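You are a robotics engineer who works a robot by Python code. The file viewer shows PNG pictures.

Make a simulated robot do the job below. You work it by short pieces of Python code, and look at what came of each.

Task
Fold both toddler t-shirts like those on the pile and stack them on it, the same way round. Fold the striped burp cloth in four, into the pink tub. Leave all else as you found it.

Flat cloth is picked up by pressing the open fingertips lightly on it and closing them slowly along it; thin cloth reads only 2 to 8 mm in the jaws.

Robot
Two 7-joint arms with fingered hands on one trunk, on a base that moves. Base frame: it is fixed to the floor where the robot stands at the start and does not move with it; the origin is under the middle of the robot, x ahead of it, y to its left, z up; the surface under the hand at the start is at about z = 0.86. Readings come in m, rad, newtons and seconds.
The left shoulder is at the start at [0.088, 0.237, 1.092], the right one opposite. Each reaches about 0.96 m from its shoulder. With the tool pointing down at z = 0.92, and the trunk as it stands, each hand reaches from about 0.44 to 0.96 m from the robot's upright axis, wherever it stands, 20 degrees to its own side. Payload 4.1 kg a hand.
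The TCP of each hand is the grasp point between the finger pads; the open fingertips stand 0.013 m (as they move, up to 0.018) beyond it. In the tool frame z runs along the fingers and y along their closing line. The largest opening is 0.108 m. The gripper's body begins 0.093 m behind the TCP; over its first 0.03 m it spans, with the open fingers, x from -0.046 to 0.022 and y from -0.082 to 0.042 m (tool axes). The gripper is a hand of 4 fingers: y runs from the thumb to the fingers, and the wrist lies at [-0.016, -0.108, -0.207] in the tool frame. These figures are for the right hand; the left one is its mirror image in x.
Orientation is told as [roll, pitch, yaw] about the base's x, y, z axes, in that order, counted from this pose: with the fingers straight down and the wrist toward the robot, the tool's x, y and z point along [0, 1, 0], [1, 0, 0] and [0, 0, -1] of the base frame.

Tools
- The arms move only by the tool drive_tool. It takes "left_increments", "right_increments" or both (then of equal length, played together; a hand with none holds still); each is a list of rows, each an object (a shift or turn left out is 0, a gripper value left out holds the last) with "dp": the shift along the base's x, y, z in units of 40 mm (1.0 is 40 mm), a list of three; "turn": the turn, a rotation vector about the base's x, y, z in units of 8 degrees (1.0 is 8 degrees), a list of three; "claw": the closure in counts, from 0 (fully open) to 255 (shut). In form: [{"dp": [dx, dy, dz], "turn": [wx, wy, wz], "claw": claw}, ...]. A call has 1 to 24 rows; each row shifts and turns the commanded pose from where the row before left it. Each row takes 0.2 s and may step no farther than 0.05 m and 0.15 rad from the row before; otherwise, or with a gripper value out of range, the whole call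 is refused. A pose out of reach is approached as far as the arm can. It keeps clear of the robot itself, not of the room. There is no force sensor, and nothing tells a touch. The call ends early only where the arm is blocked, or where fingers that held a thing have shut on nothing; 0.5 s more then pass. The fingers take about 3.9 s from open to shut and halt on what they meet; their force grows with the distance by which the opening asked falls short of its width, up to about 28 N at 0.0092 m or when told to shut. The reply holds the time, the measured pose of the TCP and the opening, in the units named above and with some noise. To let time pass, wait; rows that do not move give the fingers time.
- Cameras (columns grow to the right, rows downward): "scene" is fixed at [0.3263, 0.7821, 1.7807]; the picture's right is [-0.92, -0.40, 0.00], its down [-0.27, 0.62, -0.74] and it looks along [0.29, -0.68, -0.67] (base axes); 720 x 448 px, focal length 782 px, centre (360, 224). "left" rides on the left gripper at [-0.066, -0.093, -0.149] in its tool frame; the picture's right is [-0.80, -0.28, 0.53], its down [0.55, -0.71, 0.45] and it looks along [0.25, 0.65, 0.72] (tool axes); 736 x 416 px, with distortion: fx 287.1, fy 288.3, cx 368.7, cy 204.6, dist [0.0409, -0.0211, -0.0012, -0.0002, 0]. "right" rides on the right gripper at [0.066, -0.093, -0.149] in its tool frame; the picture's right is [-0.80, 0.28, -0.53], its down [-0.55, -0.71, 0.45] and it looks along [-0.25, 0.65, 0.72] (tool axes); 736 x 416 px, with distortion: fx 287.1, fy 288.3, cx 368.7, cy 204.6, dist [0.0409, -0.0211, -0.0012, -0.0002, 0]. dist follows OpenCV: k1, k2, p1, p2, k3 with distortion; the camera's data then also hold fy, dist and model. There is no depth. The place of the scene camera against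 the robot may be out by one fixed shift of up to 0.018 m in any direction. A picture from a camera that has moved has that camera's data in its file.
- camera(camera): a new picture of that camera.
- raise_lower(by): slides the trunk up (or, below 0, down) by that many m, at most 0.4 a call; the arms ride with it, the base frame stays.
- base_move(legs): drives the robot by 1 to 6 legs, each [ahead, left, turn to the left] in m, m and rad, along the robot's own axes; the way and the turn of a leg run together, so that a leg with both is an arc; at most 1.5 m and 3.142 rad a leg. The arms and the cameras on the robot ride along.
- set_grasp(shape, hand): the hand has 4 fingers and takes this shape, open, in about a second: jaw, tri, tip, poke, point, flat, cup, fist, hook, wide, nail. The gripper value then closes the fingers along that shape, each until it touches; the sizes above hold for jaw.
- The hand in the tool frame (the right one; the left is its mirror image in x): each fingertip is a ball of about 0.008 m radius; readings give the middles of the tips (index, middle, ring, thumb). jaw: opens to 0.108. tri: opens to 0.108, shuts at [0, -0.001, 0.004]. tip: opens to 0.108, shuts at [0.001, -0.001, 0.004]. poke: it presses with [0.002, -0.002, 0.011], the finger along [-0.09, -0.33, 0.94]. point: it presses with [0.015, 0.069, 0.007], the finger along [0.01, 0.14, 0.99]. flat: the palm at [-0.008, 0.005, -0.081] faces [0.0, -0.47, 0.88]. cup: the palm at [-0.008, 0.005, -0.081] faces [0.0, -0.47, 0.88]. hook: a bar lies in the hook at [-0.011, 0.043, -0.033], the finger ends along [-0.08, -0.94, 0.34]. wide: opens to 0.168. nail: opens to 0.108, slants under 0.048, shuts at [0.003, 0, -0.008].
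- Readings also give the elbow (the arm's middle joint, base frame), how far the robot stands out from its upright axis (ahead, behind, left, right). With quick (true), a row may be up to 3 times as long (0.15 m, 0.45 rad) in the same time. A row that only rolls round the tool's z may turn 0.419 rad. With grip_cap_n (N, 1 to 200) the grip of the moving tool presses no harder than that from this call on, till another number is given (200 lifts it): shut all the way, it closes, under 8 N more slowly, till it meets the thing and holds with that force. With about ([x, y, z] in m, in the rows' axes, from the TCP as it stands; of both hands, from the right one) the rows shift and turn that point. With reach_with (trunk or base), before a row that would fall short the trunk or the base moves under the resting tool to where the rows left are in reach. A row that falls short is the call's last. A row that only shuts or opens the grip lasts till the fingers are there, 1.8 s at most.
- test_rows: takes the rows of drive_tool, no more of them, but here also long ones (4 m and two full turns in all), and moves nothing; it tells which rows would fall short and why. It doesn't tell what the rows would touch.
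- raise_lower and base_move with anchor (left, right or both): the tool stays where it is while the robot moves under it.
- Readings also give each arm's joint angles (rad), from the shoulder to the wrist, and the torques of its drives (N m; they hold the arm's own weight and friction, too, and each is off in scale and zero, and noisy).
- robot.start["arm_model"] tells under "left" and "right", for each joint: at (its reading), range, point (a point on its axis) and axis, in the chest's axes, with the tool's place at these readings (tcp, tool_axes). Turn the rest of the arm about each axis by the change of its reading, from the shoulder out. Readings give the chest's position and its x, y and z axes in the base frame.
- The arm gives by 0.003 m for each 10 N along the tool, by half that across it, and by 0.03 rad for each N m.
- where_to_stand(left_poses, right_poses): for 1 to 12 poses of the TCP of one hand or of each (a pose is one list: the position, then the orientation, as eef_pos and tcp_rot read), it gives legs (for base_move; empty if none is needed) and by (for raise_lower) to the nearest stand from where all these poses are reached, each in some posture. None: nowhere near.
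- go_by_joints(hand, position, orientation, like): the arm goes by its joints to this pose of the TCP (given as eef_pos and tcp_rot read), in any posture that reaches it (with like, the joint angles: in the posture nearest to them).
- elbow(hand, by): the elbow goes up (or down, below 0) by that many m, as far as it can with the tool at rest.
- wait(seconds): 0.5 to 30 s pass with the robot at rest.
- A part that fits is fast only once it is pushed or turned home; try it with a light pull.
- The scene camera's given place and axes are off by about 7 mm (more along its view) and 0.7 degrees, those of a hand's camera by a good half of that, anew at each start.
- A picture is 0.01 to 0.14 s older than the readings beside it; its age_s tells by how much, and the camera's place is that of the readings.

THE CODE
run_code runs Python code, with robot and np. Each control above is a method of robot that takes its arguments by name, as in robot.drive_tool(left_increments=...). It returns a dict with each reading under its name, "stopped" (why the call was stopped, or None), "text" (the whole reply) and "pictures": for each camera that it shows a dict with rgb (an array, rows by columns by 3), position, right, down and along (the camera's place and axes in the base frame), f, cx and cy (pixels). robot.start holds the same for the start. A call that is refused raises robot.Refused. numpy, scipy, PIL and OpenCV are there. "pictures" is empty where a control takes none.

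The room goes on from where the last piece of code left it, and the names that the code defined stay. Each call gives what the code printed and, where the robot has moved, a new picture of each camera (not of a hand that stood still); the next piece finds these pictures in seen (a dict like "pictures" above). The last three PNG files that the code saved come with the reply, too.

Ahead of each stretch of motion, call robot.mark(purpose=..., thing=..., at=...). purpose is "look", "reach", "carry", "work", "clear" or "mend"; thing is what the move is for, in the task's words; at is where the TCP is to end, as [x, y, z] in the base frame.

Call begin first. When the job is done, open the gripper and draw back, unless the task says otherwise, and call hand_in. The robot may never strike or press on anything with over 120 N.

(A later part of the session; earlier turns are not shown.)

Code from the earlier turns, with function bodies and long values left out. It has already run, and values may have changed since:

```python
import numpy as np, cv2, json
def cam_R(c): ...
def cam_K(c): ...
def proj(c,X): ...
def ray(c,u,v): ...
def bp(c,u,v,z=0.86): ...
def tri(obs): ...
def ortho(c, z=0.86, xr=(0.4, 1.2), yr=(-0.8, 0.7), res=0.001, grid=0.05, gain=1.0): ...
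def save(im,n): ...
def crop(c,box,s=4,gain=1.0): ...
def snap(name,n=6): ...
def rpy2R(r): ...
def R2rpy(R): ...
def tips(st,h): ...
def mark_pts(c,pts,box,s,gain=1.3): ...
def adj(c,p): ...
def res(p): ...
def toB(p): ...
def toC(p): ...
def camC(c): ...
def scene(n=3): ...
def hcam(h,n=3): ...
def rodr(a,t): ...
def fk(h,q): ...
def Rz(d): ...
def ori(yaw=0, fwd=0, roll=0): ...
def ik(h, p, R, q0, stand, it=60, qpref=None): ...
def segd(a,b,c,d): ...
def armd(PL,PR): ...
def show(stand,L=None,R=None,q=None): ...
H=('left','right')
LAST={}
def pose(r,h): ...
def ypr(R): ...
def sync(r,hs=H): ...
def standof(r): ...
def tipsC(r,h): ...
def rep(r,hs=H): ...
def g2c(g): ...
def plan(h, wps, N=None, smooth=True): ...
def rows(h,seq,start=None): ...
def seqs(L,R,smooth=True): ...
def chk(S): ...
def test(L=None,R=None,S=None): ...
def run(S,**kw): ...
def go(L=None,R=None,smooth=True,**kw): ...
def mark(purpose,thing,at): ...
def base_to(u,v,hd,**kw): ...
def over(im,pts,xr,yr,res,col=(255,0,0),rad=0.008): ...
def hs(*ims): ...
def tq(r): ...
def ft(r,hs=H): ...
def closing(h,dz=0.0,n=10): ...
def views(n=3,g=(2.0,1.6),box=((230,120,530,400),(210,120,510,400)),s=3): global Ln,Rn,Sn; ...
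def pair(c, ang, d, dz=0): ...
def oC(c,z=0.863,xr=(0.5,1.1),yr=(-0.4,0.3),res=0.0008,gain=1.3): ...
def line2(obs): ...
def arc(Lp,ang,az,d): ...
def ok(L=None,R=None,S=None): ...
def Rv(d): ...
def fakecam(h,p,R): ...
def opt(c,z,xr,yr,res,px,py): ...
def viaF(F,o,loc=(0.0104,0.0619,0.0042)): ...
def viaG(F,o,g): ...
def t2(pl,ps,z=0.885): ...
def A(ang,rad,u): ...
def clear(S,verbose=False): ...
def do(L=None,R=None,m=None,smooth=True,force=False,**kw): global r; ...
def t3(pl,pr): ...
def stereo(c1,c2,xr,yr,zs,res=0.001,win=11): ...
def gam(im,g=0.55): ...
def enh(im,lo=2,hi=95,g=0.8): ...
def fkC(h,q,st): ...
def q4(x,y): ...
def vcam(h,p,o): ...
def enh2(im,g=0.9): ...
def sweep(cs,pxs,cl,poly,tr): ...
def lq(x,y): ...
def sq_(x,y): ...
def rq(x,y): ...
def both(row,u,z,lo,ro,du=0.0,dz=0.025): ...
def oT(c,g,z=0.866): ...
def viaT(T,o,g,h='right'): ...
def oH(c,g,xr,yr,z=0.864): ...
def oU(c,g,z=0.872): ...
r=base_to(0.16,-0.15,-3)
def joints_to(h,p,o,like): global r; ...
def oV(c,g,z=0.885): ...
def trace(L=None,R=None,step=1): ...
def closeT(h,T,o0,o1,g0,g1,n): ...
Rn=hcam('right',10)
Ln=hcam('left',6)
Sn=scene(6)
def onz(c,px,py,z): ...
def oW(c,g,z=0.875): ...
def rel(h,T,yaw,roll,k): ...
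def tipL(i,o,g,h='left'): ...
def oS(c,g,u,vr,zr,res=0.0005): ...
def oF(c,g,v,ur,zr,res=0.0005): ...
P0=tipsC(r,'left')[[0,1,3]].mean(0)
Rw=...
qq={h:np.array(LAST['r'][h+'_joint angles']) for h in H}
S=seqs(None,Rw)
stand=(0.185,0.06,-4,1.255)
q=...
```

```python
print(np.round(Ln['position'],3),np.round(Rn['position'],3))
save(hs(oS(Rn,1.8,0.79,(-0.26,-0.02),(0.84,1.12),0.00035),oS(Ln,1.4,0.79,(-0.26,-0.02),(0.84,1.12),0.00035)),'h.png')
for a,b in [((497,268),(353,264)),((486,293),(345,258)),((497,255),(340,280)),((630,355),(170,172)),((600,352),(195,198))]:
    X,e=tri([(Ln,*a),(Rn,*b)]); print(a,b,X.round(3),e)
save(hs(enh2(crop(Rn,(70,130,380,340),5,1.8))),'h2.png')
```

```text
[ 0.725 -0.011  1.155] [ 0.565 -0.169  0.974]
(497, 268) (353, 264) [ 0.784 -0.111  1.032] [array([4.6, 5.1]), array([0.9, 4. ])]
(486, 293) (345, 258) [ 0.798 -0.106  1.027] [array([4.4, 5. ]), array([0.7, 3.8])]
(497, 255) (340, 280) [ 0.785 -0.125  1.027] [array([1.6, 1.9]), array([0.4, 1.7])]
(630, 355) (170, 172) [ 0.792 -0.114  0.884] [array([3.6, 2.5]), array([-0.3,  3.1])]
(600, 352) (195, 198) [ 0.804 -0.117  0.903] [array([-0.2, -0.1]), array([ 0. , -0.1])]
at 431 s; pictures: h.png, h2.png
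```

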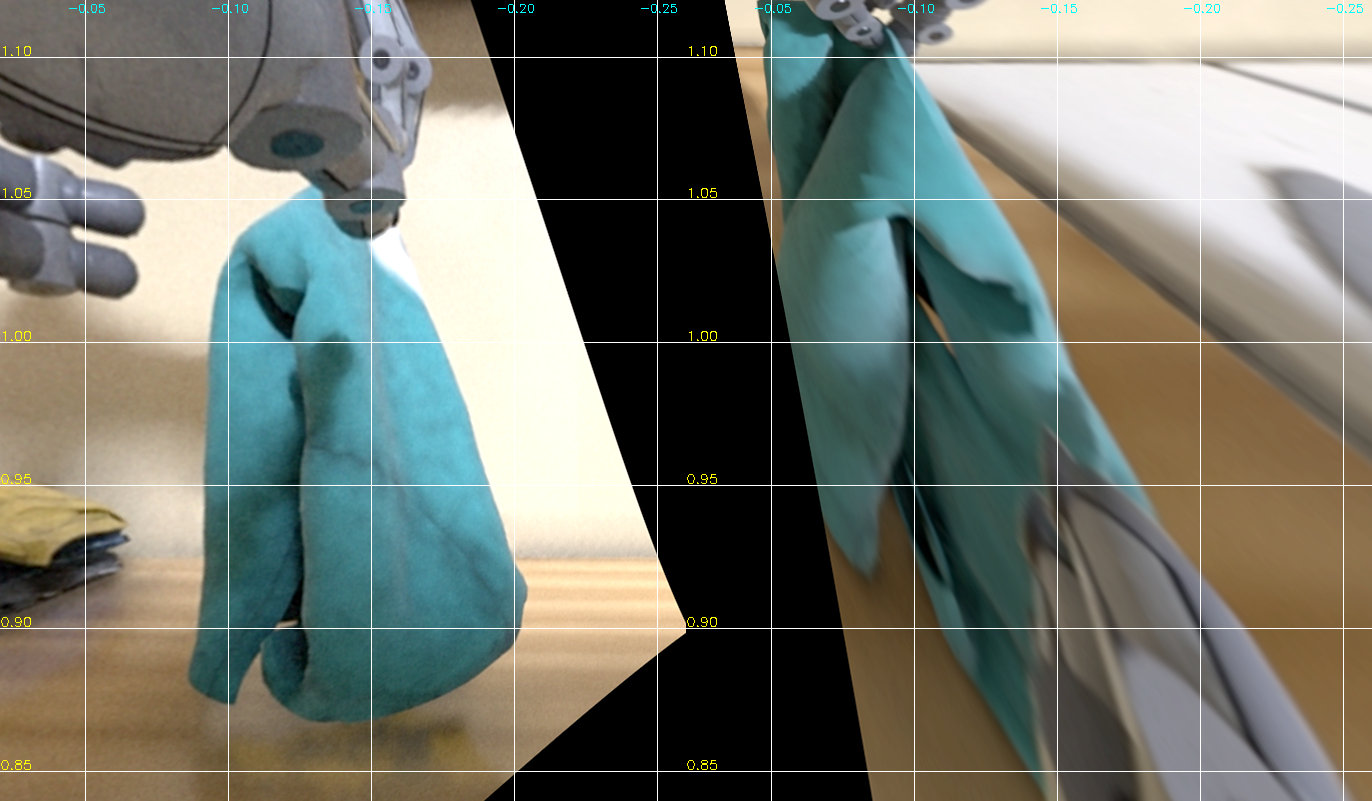

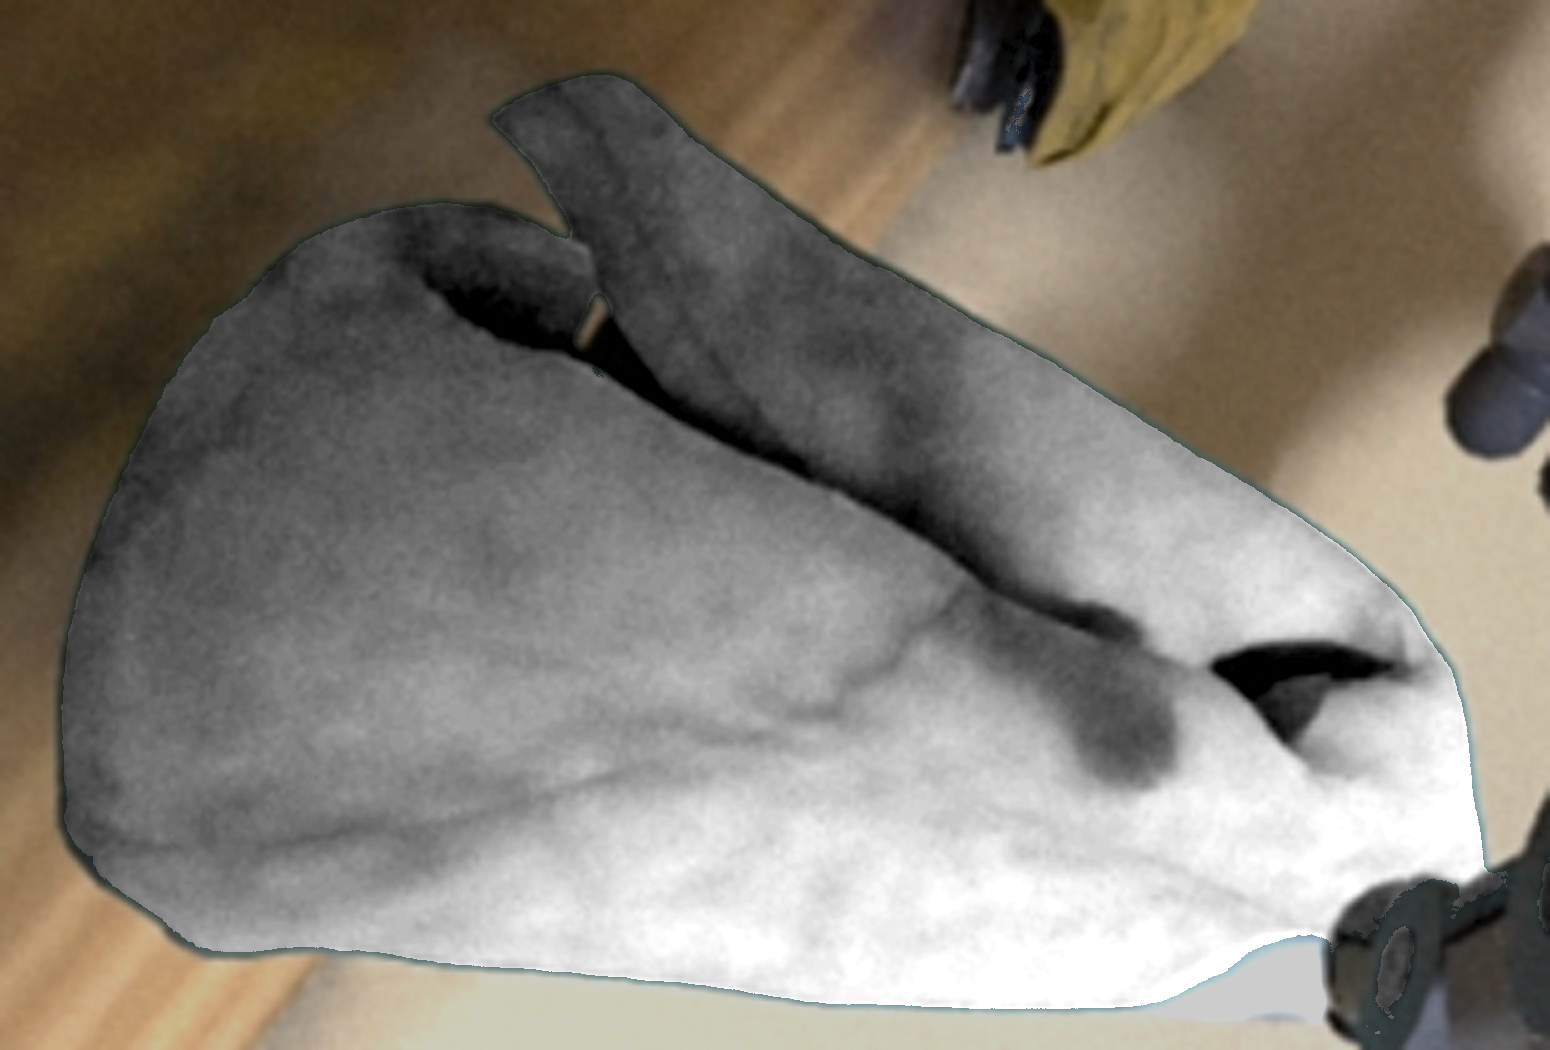

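```python
Rw=[(2,(0.755,-0.117,1.025),(78,0,-85),0.066),(7,(0.802,-0.123,1.026),(80,0,-85),0.066)]
if do(None,Rw,m=('reach','teal toddler t-shirt')):
    views(3)
    save(hs(gam(crop(Ln,(320,130,680,416),2.6,1.4),0.8),gam(crop(Rn,(120,100,480,386),2.6,1.8),0.8)),'h.png')
print(np.round(tipsC(r,'right'),3))
```

```text
t 433.3 stopped: None stand [ 0.159 -0.154 -3.638  1.254]
  right [ 0.803  -0.1243  1.0258] [ 80.   -0.1 -85.3] d [ 1.  -1.3 -0.2] gap 0.0649 tipz [1.0087 1.0268 1.0451 1.0212] q [ 1.12  0.56 -1.66  1.89 -0.6  -1.14  0.4 ] elb [ 0.57 -0.52  1.13]
[[ 0.813 -0.084  1.017]
 [ 0.815 -0.084  1.035]
 [ 0.812 -0.084  1.053]
 [ 0.8   -0.164  1.029]]
at 433 s; pictures: scene, right, h.png
```

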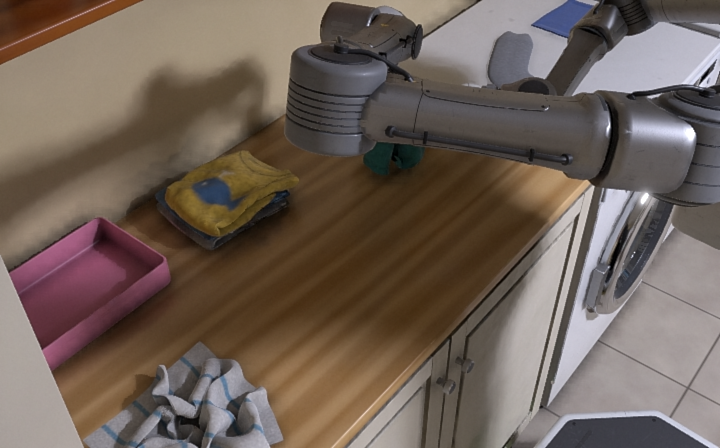

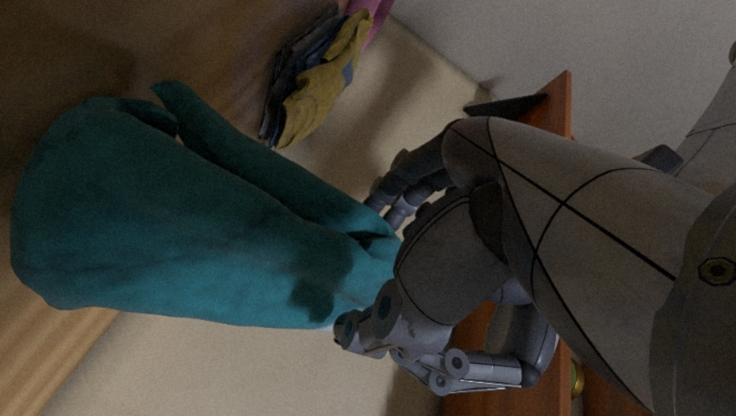

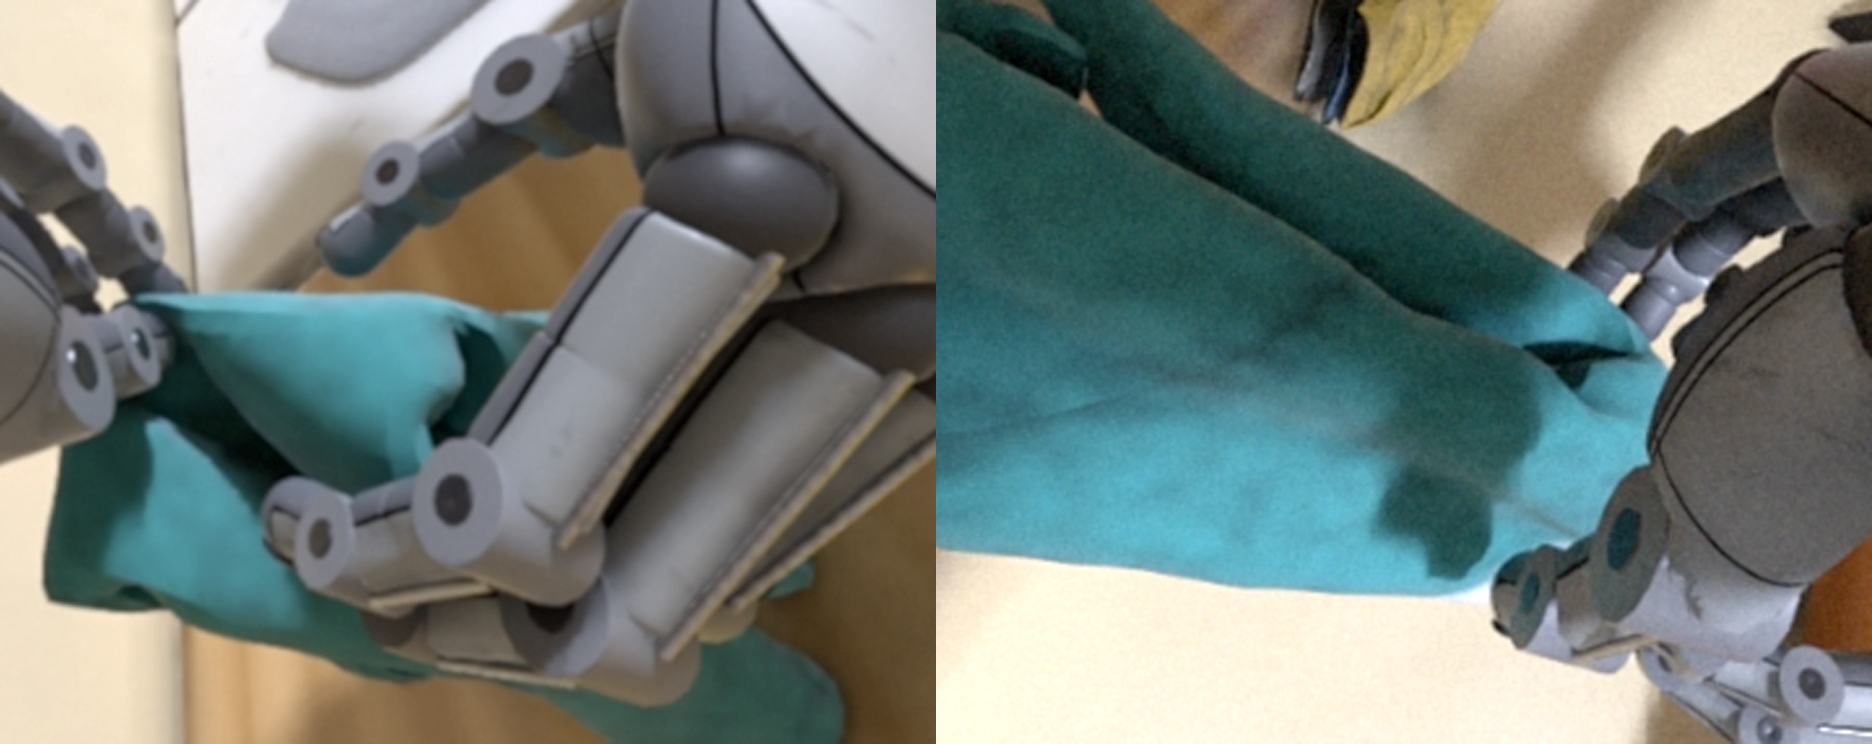

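```python
Rw=[(3,(0.807,-0.122,1.024),(80,0,-85),0.05),(13,None,None,0.0),(15,None,None,0.0)]
do(None,Rw,m=('reach','teal toddler t-shirt'),smooth=False)
print(r['right_fingertips'])
if r['right_finger_gap']>0.002:
    do(None,[(4,(0.790,-0.131,1.040),(85,0,-74),None),(8,(0.779,-0.140,1.062),(90,0,-62),None)],m=('carry','teal toddler t-shirt'))
views(4)
save(hs(gam(crop(Ln,(320,130,680,416),2.6,1.4),0.8),gam(crop(Rn,(60,100,420,386),2.6,1.8),0.8)),'h.png')
save(crop(Sn,(340,110,450,190),9,2.2),'s.png')
```

```text
t 437.4 stopped: None stand [ 0.159 -0.154 -3.638  1.254]
  right [ 0.8079 -0.123   1.0233] [ 80.   -0.1 -85.3] d [ 0.9 -1.  -0.7] gap 0.0082 tipz [1.0066 1.0244 1.0421 1.0142] q [ 1.12  0.55 -1.66  1.87 -0.6  -1.13  0.41] elb [ 0.57 -0.52  1.13]
[[0.0083, 0.0124, 0.0044], [-0.0094, 0.0122, 0.0033], [-0.027, 0.0088, 0.0015], [0.0011, -0.0049, 0.0005]]
t 439.6 stopped: None stand [ 0.159 -0.154 -3.638  1.256]
  right [ 0.7805 -0.142   1.0611] [ 89.9  -0.1 -61.9] d [ 1.5 -2.  -0.9] gap 0.004 tipz [1.0477 1.0609 1.0764 1.051 ] q [ 1.31  0.79 -1.62  2.14 -0.08 -0.85  0.39] elb [ 0.57 -0.58  1.23]
at 440 s; pictures: scene, right, h.png, s.png
```

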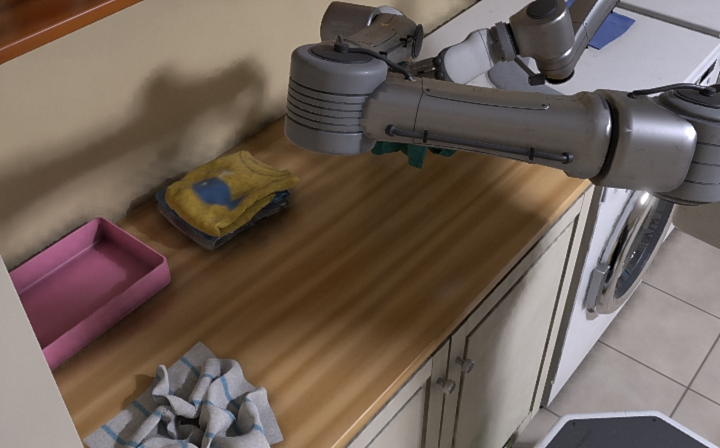

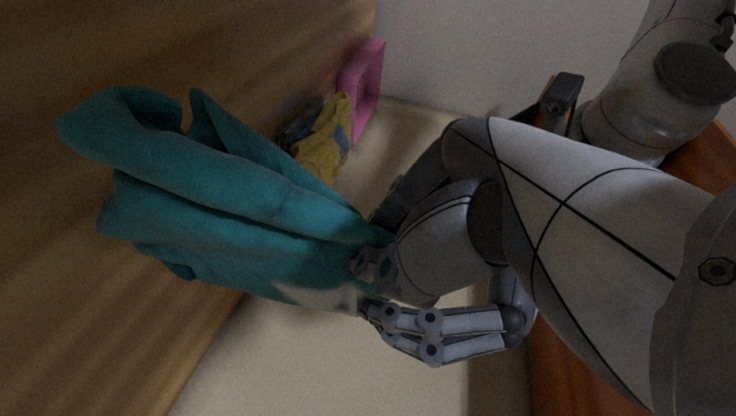

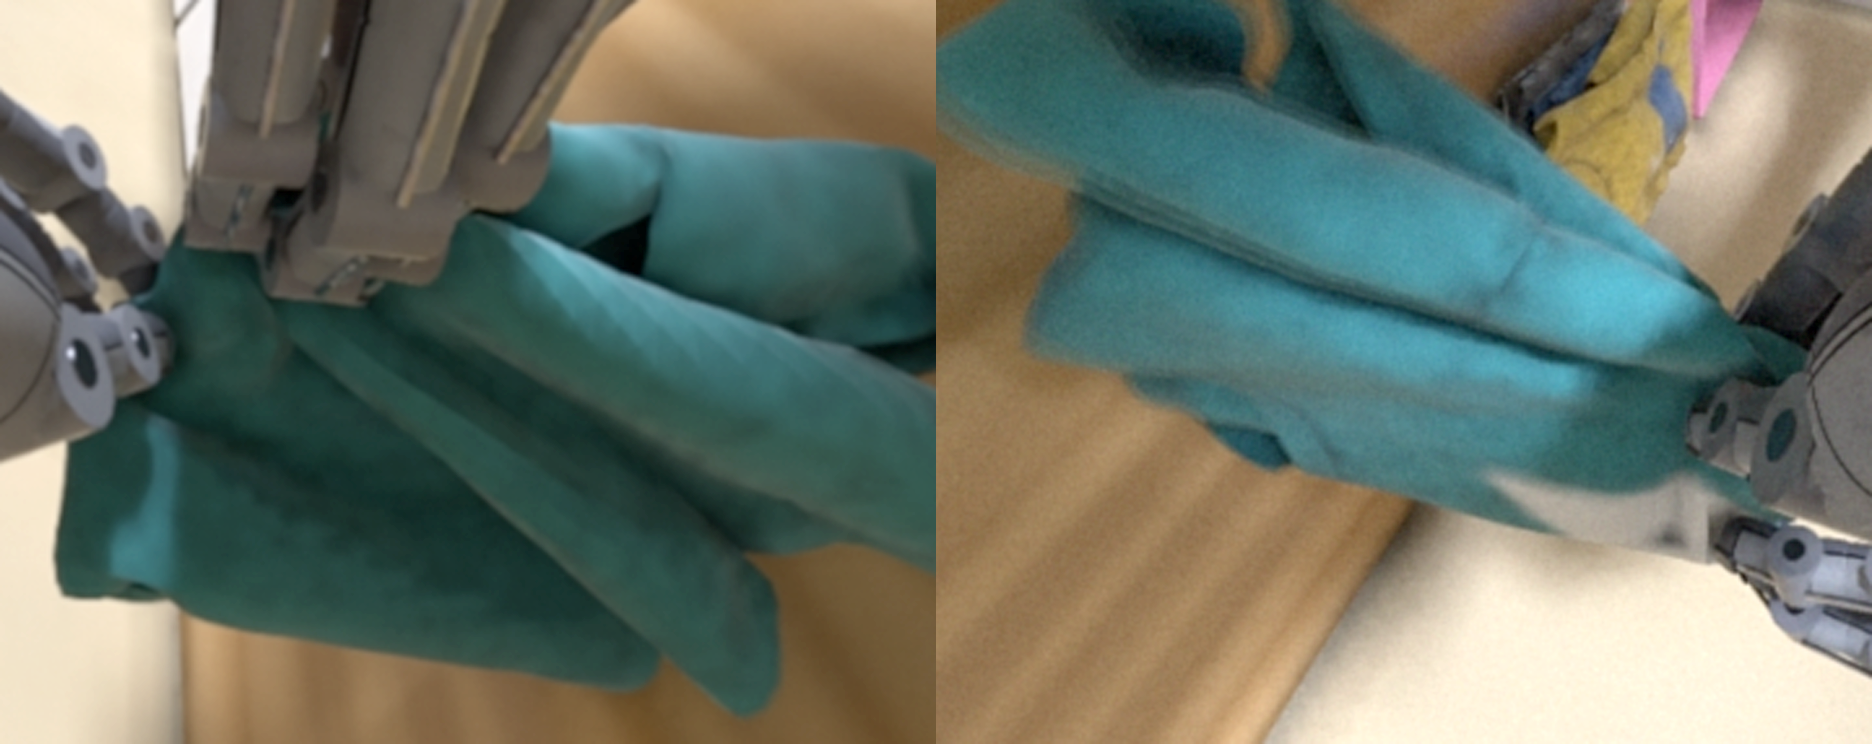

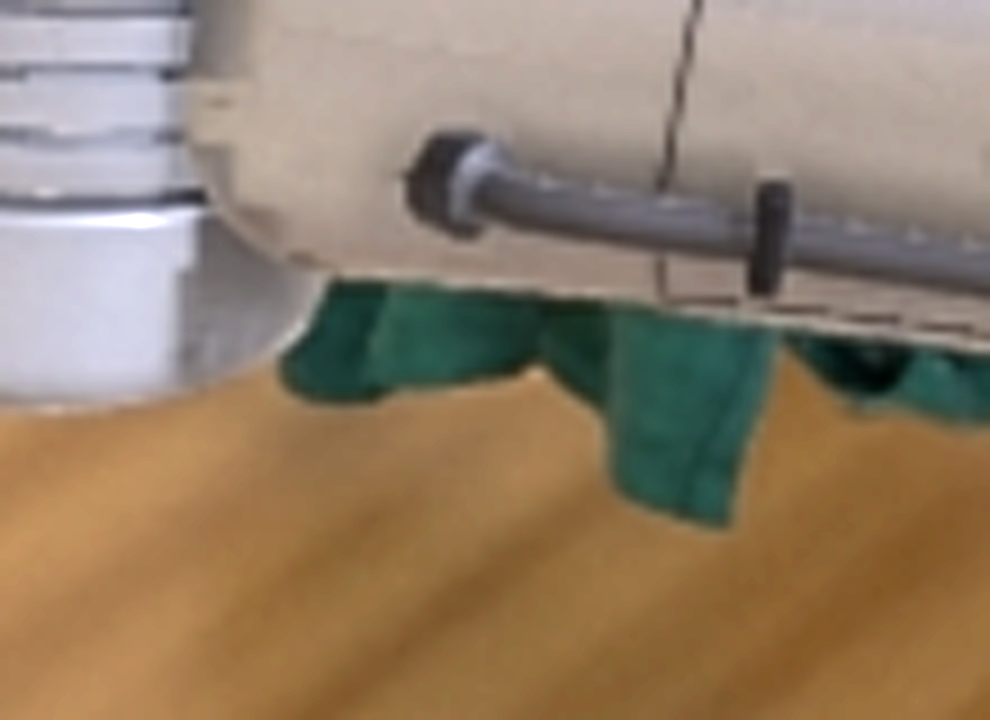

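```python
import time; time.sleep(1.5)
views(5)
print(np.round(Ln['position'],3),np.round(Rn['position'],3))
save(hs(oF(Ln,1.5,-0.125,(0.68,0.96),(0.84,1.12),0.00035),oF(Rn,1.8,-0.15,(0.68,0.96),(0.84,1.12),0.00035)),'h.png')
save(hs(enh2(crop(Rn,(40,70,400,330),4.4,1.8))),'h2.png')
save(hs(enh2(crop(Ln,(330,150,736,416),4,1.5))),'s.png')
```

```text
[ 0.724 -0.011  1.156] [ 0.62  -0.235  1.076]
at 441 s; pictures: h.png, h2.png, s.png
```

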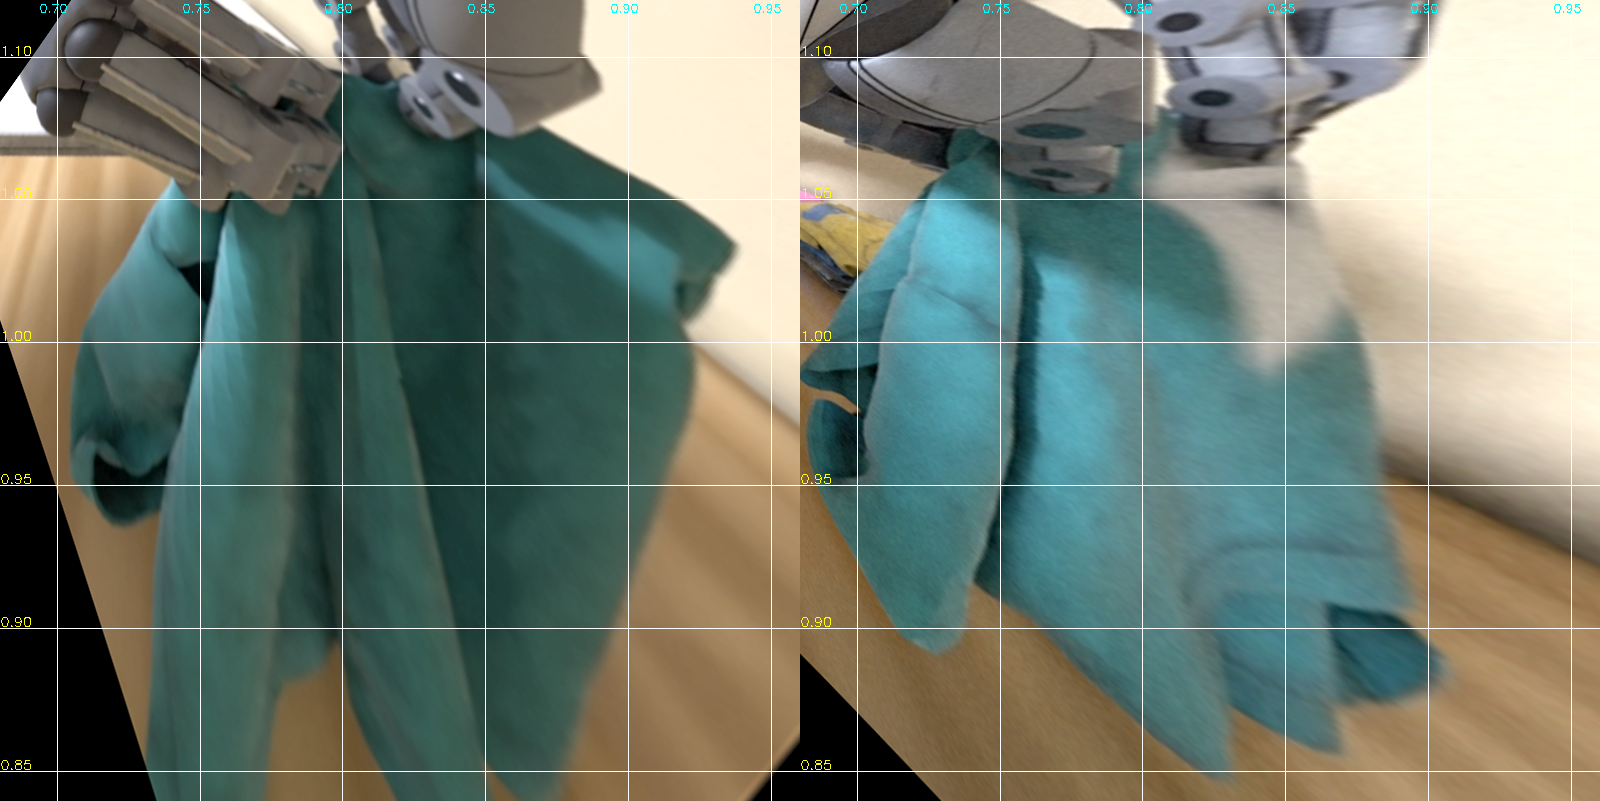

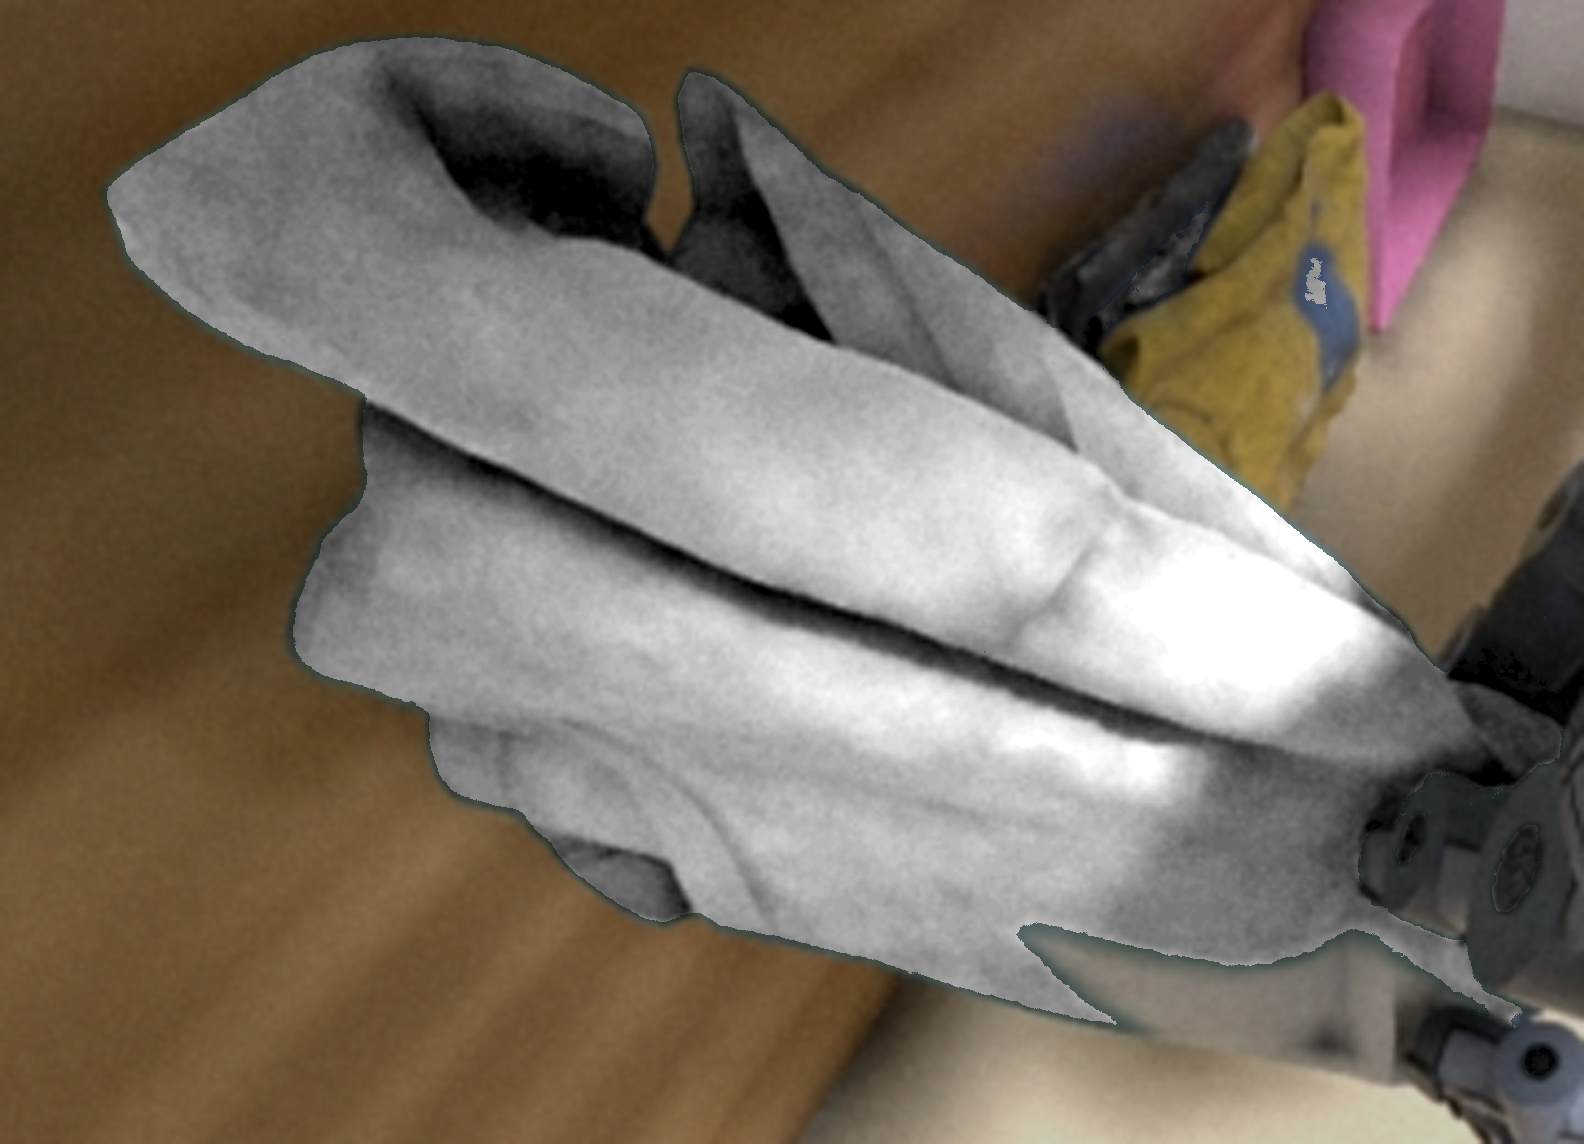

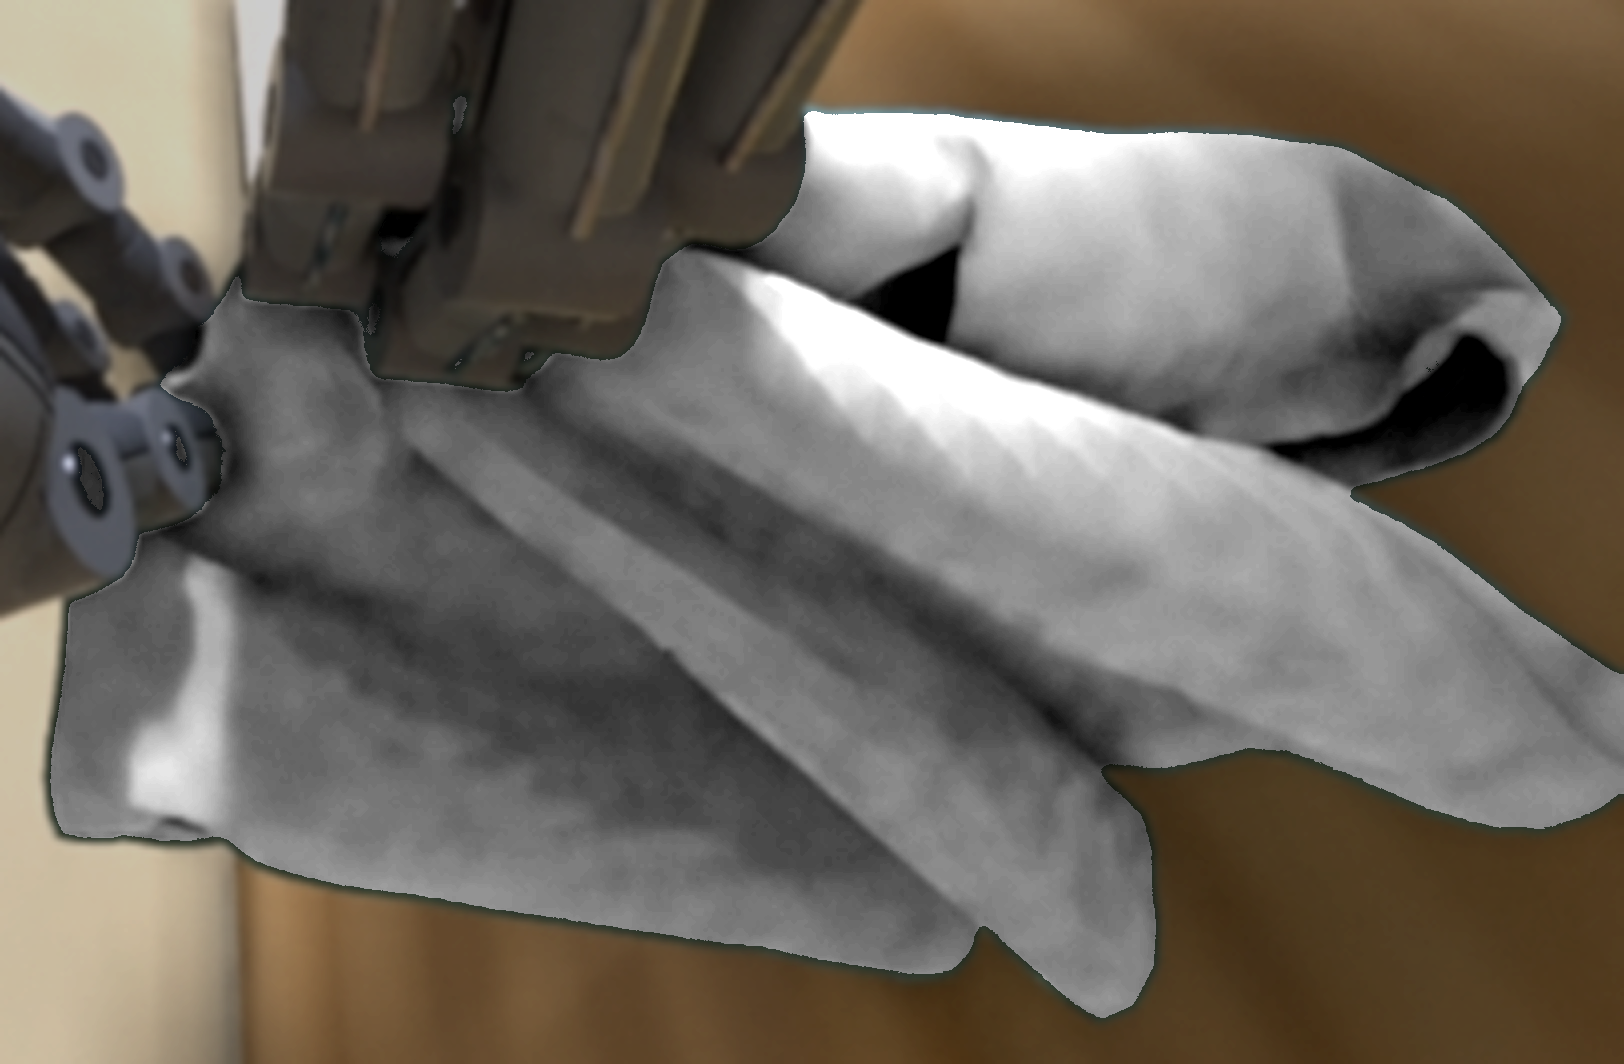

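```python
cams={k:v for k,v in globals().items() if isinstance(v,dict) and 'rgb' in v}
print(len(cams)); print(list(cams))
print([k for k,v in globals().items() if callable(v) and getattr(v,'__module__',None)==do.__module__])
```

```text
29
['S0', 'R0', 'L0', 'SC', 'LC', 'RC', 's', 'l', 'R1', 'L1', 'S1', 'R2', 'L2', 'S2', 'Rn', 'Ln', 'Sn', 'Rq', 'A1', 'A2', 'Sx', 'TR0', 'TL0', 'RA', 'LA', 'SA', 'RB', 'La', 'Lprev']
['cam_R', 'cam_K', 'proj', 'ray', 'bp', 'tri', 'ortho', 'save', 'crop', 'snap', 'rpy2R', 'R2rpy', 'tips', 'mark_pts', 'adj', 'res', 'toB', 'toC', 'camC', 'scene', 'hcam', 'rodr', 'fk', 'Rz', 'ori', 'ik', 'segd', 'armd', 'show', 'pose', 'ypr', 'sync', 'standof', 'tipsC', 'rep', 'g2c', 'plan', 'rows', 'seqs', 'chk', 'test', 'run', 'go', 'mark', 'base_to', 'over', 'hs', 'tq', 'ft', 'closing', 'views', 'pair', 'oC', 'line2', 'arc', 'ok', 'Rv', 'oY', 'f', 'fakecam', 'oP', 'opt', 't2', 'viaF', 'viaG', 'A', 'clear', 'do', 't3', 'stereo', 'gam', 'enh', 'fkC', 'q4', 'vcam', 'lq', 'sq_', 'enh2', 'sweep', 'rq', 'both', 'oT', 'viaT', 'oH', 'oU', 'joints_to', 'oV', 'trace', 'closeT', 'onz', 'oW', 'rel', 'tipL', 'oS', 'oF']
at 441 s; pictures: none, as the robot has not moved
```

```python
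Rw=[(3,(0.790,-0.131,1.040),(85,0,-74),None),(6,(0.804,-0.124,1.027),(80,0,-85),0.015),(12,(0.795,-0.124,1.027),(80,0,-85),0.05),(16,(0.735,-0.125,1.027),(76,0,-80),0.055)]
do(None,Rw,m=('mend','teal toddler t-shirt'))
time.sleep(1)
views(4)
save(hs(gam(crop(Ln,(320,130,680,416),2.6,1.4),0.8),gam(crop(Rn,(60,60,420,346),2.6,1.8),0.8)),'h.png')
```

```text
t 445.8 stopped: None stand [ 0.159 -0.154 -3.638  1.255]
  right [ 0.7357 -0.126   1.0265] [ 76.3  -0.2 -80.3] d [ 0.7 -1.  -0.5] gap 0.0535 tipz [1.0082 1.0267 1.0456 1.0209] q [ 1.08  0.52 -1.67  2.09 -0.51 -1.39  0.3 ] elb [ 0.56 -0.51  1.11]
at 447 s; pictures: scene, right, h.png
```

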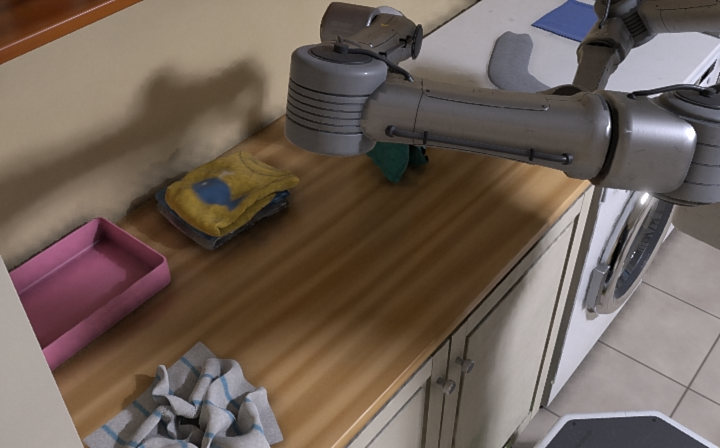

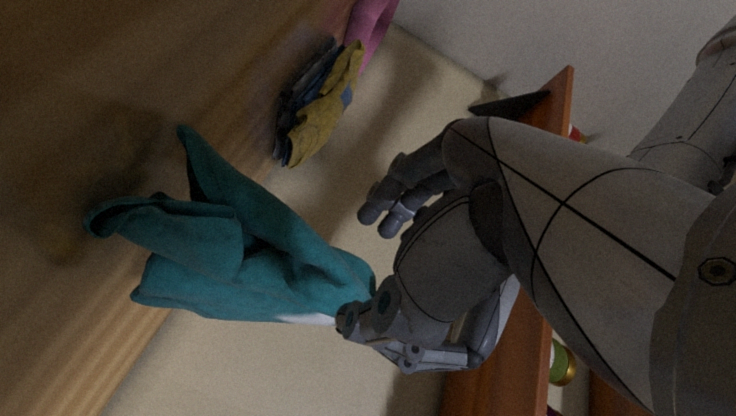

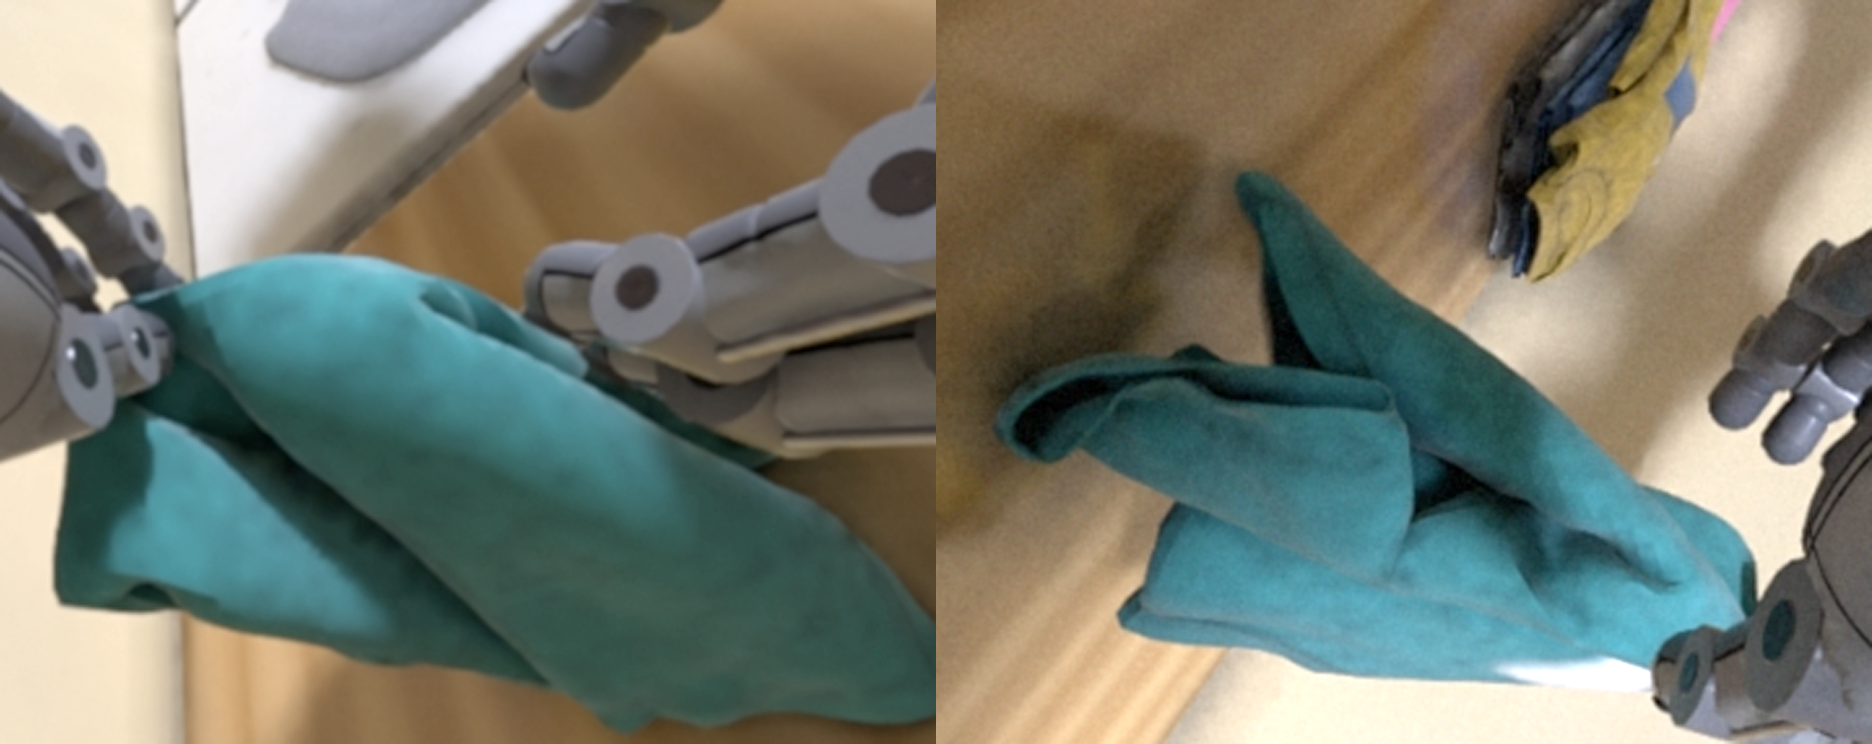

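```python
Rw=[(4,(0.69,-0.20,1.03),(68,0,-60),0.05),(12,(0.66,-0.33,1.02),(45,0,-10),0.04)]
Lw=[(3,(0.84,-0.12,1.09),(-88,14,18),None),(12,(0.785,0.085,1.09),(-90,0,12),None),(16,(0.778,0.055,1.055),(-90,-6,12),None),(21,(0.778,-0.03,0.985),(-90,-10,12),None),(26,(0.778,-0.10,0.925),(-90,-14,12),None),(29,(0.778,-0.135,0.897),(-90,-16,12),None)]
trace(Lw,Rw,3)
```

```text
0  l [ 1.49  1.06 -1.51  1.91  1.72 -0.31 -0.47] el [0.57 0.29 1.32] e 0.000 r [ 1.05  0.53 -1.62  2.14 -0.42 -1.41  0.29] el [ 0.55 -0.53  1.1 ] e 0.000 0.13
3  l [ 1.47  1.08 -1.43  1.89  1.8  -0.49 -0.55] el [0.57 0.3  1.33] e 0.000 r [ 0.97  0.63 -1.47  2.36 -0.17 -1.52  0.28] el [ 0.53 -0.57  1.09] e 0.000 0.19
6  l [ 1.4   1.23 -1.32  1.92  1.94 -0.67 -0.72] el [0.53 0.34 1.33] e 0.000 r [ 0.88  0.75 -1.23  2.48  0.15 -1.53  0.4 ] el [ 0.5  -0.61  1.1 ] e 0.000 0.28
9  l [ 1.32  1.37 -1.23  1.93  2.05 -0.84 -0.88] el [0.49 0.38 1.33] e 0.000 r [ 0.79  0.89 -0.97  2.48  0.54 -1.46  0.51] el [ 0.46 -0.66  1.11] e 0.013 0.4
12  l [ 1.3   1.39 -1.2   1.95  2.   -0.92 -0.85] el [0.48 0.38 1.33] e 0.000 r [ 0.75  0.99 -0.83  2.47  0.8  -1.36  0.56] el [ 0.43 -0.69  1.13] e 0.000 0.44
15  l [ 1.29  1.32 -1.24  2.01  1.81 -0.91 -0.69] el [0.5  0.37 1.31] e 0.000 r [ 0.76  1.   -0.84  2.47  0.8  -1.36  0.56] el [ 0.43 -0.69  1.13] e 0.000 0.4
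18  l [ 1.26  1.19 -1.29  2.03  1.6  -0.89 -0.51] el [0.53 0.34 1.29] e 0.000 r [ 0.76  1.   -0.85  2.47  0.8  -1.35  0.57] el [ 0.43 -0.69  1.13] e 0.000 0.36
21  l [ 1.24  1.04 -1.34  2.    1.42 -0.9  -0.36] el [0.57 0.31 1.25] e 0.000 r [ 0.77  1.01 -0.86  2.47  0.8  -1.34  0.57] el [ 0.43 -0.69  1.13] e 0.000 0.31
24  l [ 1.22  0.9  -1.37  1.94  1.29 -0.93 -0.27] el [0.59 0.27 1.22] e 0.000 r [ 0.77  1.01 -0.86  2.47  0.8  -1.34  0.58] el [ 0.43 -0.69  1.14] e 0.000 0.28
27  l [ 1.21  0.77 -1.4   1.86  1.21 -0.96 -0.21] el [0.6  0.23 1.2 ] e 0.000 r [ 0.78  1.02 -0.87  2.47  0.8  -1.33  0.58] el [ 0.43 -0.69  1.14] e 0.000 0.25
28  l [ 1.2   0.74 -1.41  1.84  1.19 -0.97 -0.2 ] el [0.61 0.22 1.19] e 0.000 r [ 0.78  1.02 -0.87  2.47  0.8  -1.33  0.58] el [ 0.43 -0.69  1.14] e 0.000 0.24
every row is in reach
at 447 s; pictures: scene
```

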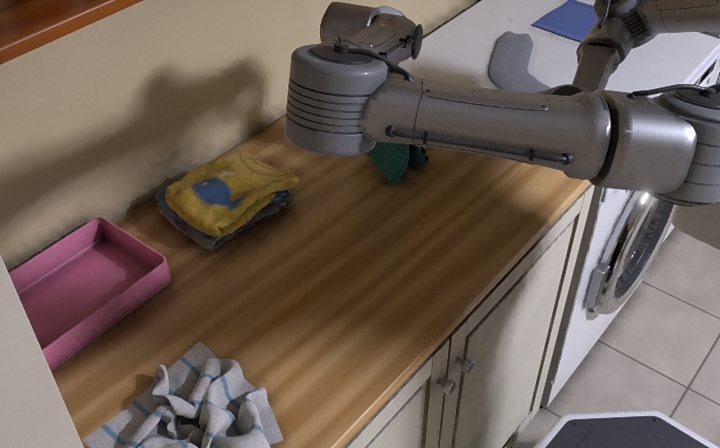

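```python
Rw=[(4,(0.70,-0.20,1.03),(68,0,-60),0.05),(12,(0.73,-0.33,1.02),(50,5,-5),0.04)]
do(Lw[:4],Rw,m=('mend','teal toddler t-shirt'))
views(3)
def oX(c,g,z=0.875,ur=(0.58,0.92),vr=(-0.25,0.15),res=0.00065): return gam(ortho(c,z,ur,vr,res,gain=g),0.7)
save(hs(oX(Ln,1.6),oX(Rn,2.0),oX(Sn,1.6)),'s.png')
save(hs(gam(crop(Ln,(320,130,736,416),2.3,1.4),0.8),gam(crop(Rn,(0,0,416,286),2.3,1.8),0.8)),'h.png')
```

```text
t 452.8 stopped: None stand [ 0.159 -0.154 -3.638  1.256]
  left [ 0.7795 -0.031   0.985 ] [-90.1  -9.8  12.1] d [ 1.5 -1.   0. ] gap 0.001 tipz [0.9678 0.9733 0.9813 0.9756] q [ 1.47  1.1  -1.62  2.05  1.51 -0.7  -0.35] elb [0.57 0.31 1.32]
  right [ 0.7317 -0.3307  1.0195] [50.3  5.1 -5.2] d [ 1.7 -0.7 -0.5] gap 0.0397 tipz [1.0094 1.0107 1.0169 1.0067] q [ 0.96  1.16 -1.07  2.28  0.97 -0.89  0.47] elb [ 0.45 -0.71  1.21]
at 453 s; pictures: scene, right, left, s.png, h.png
```

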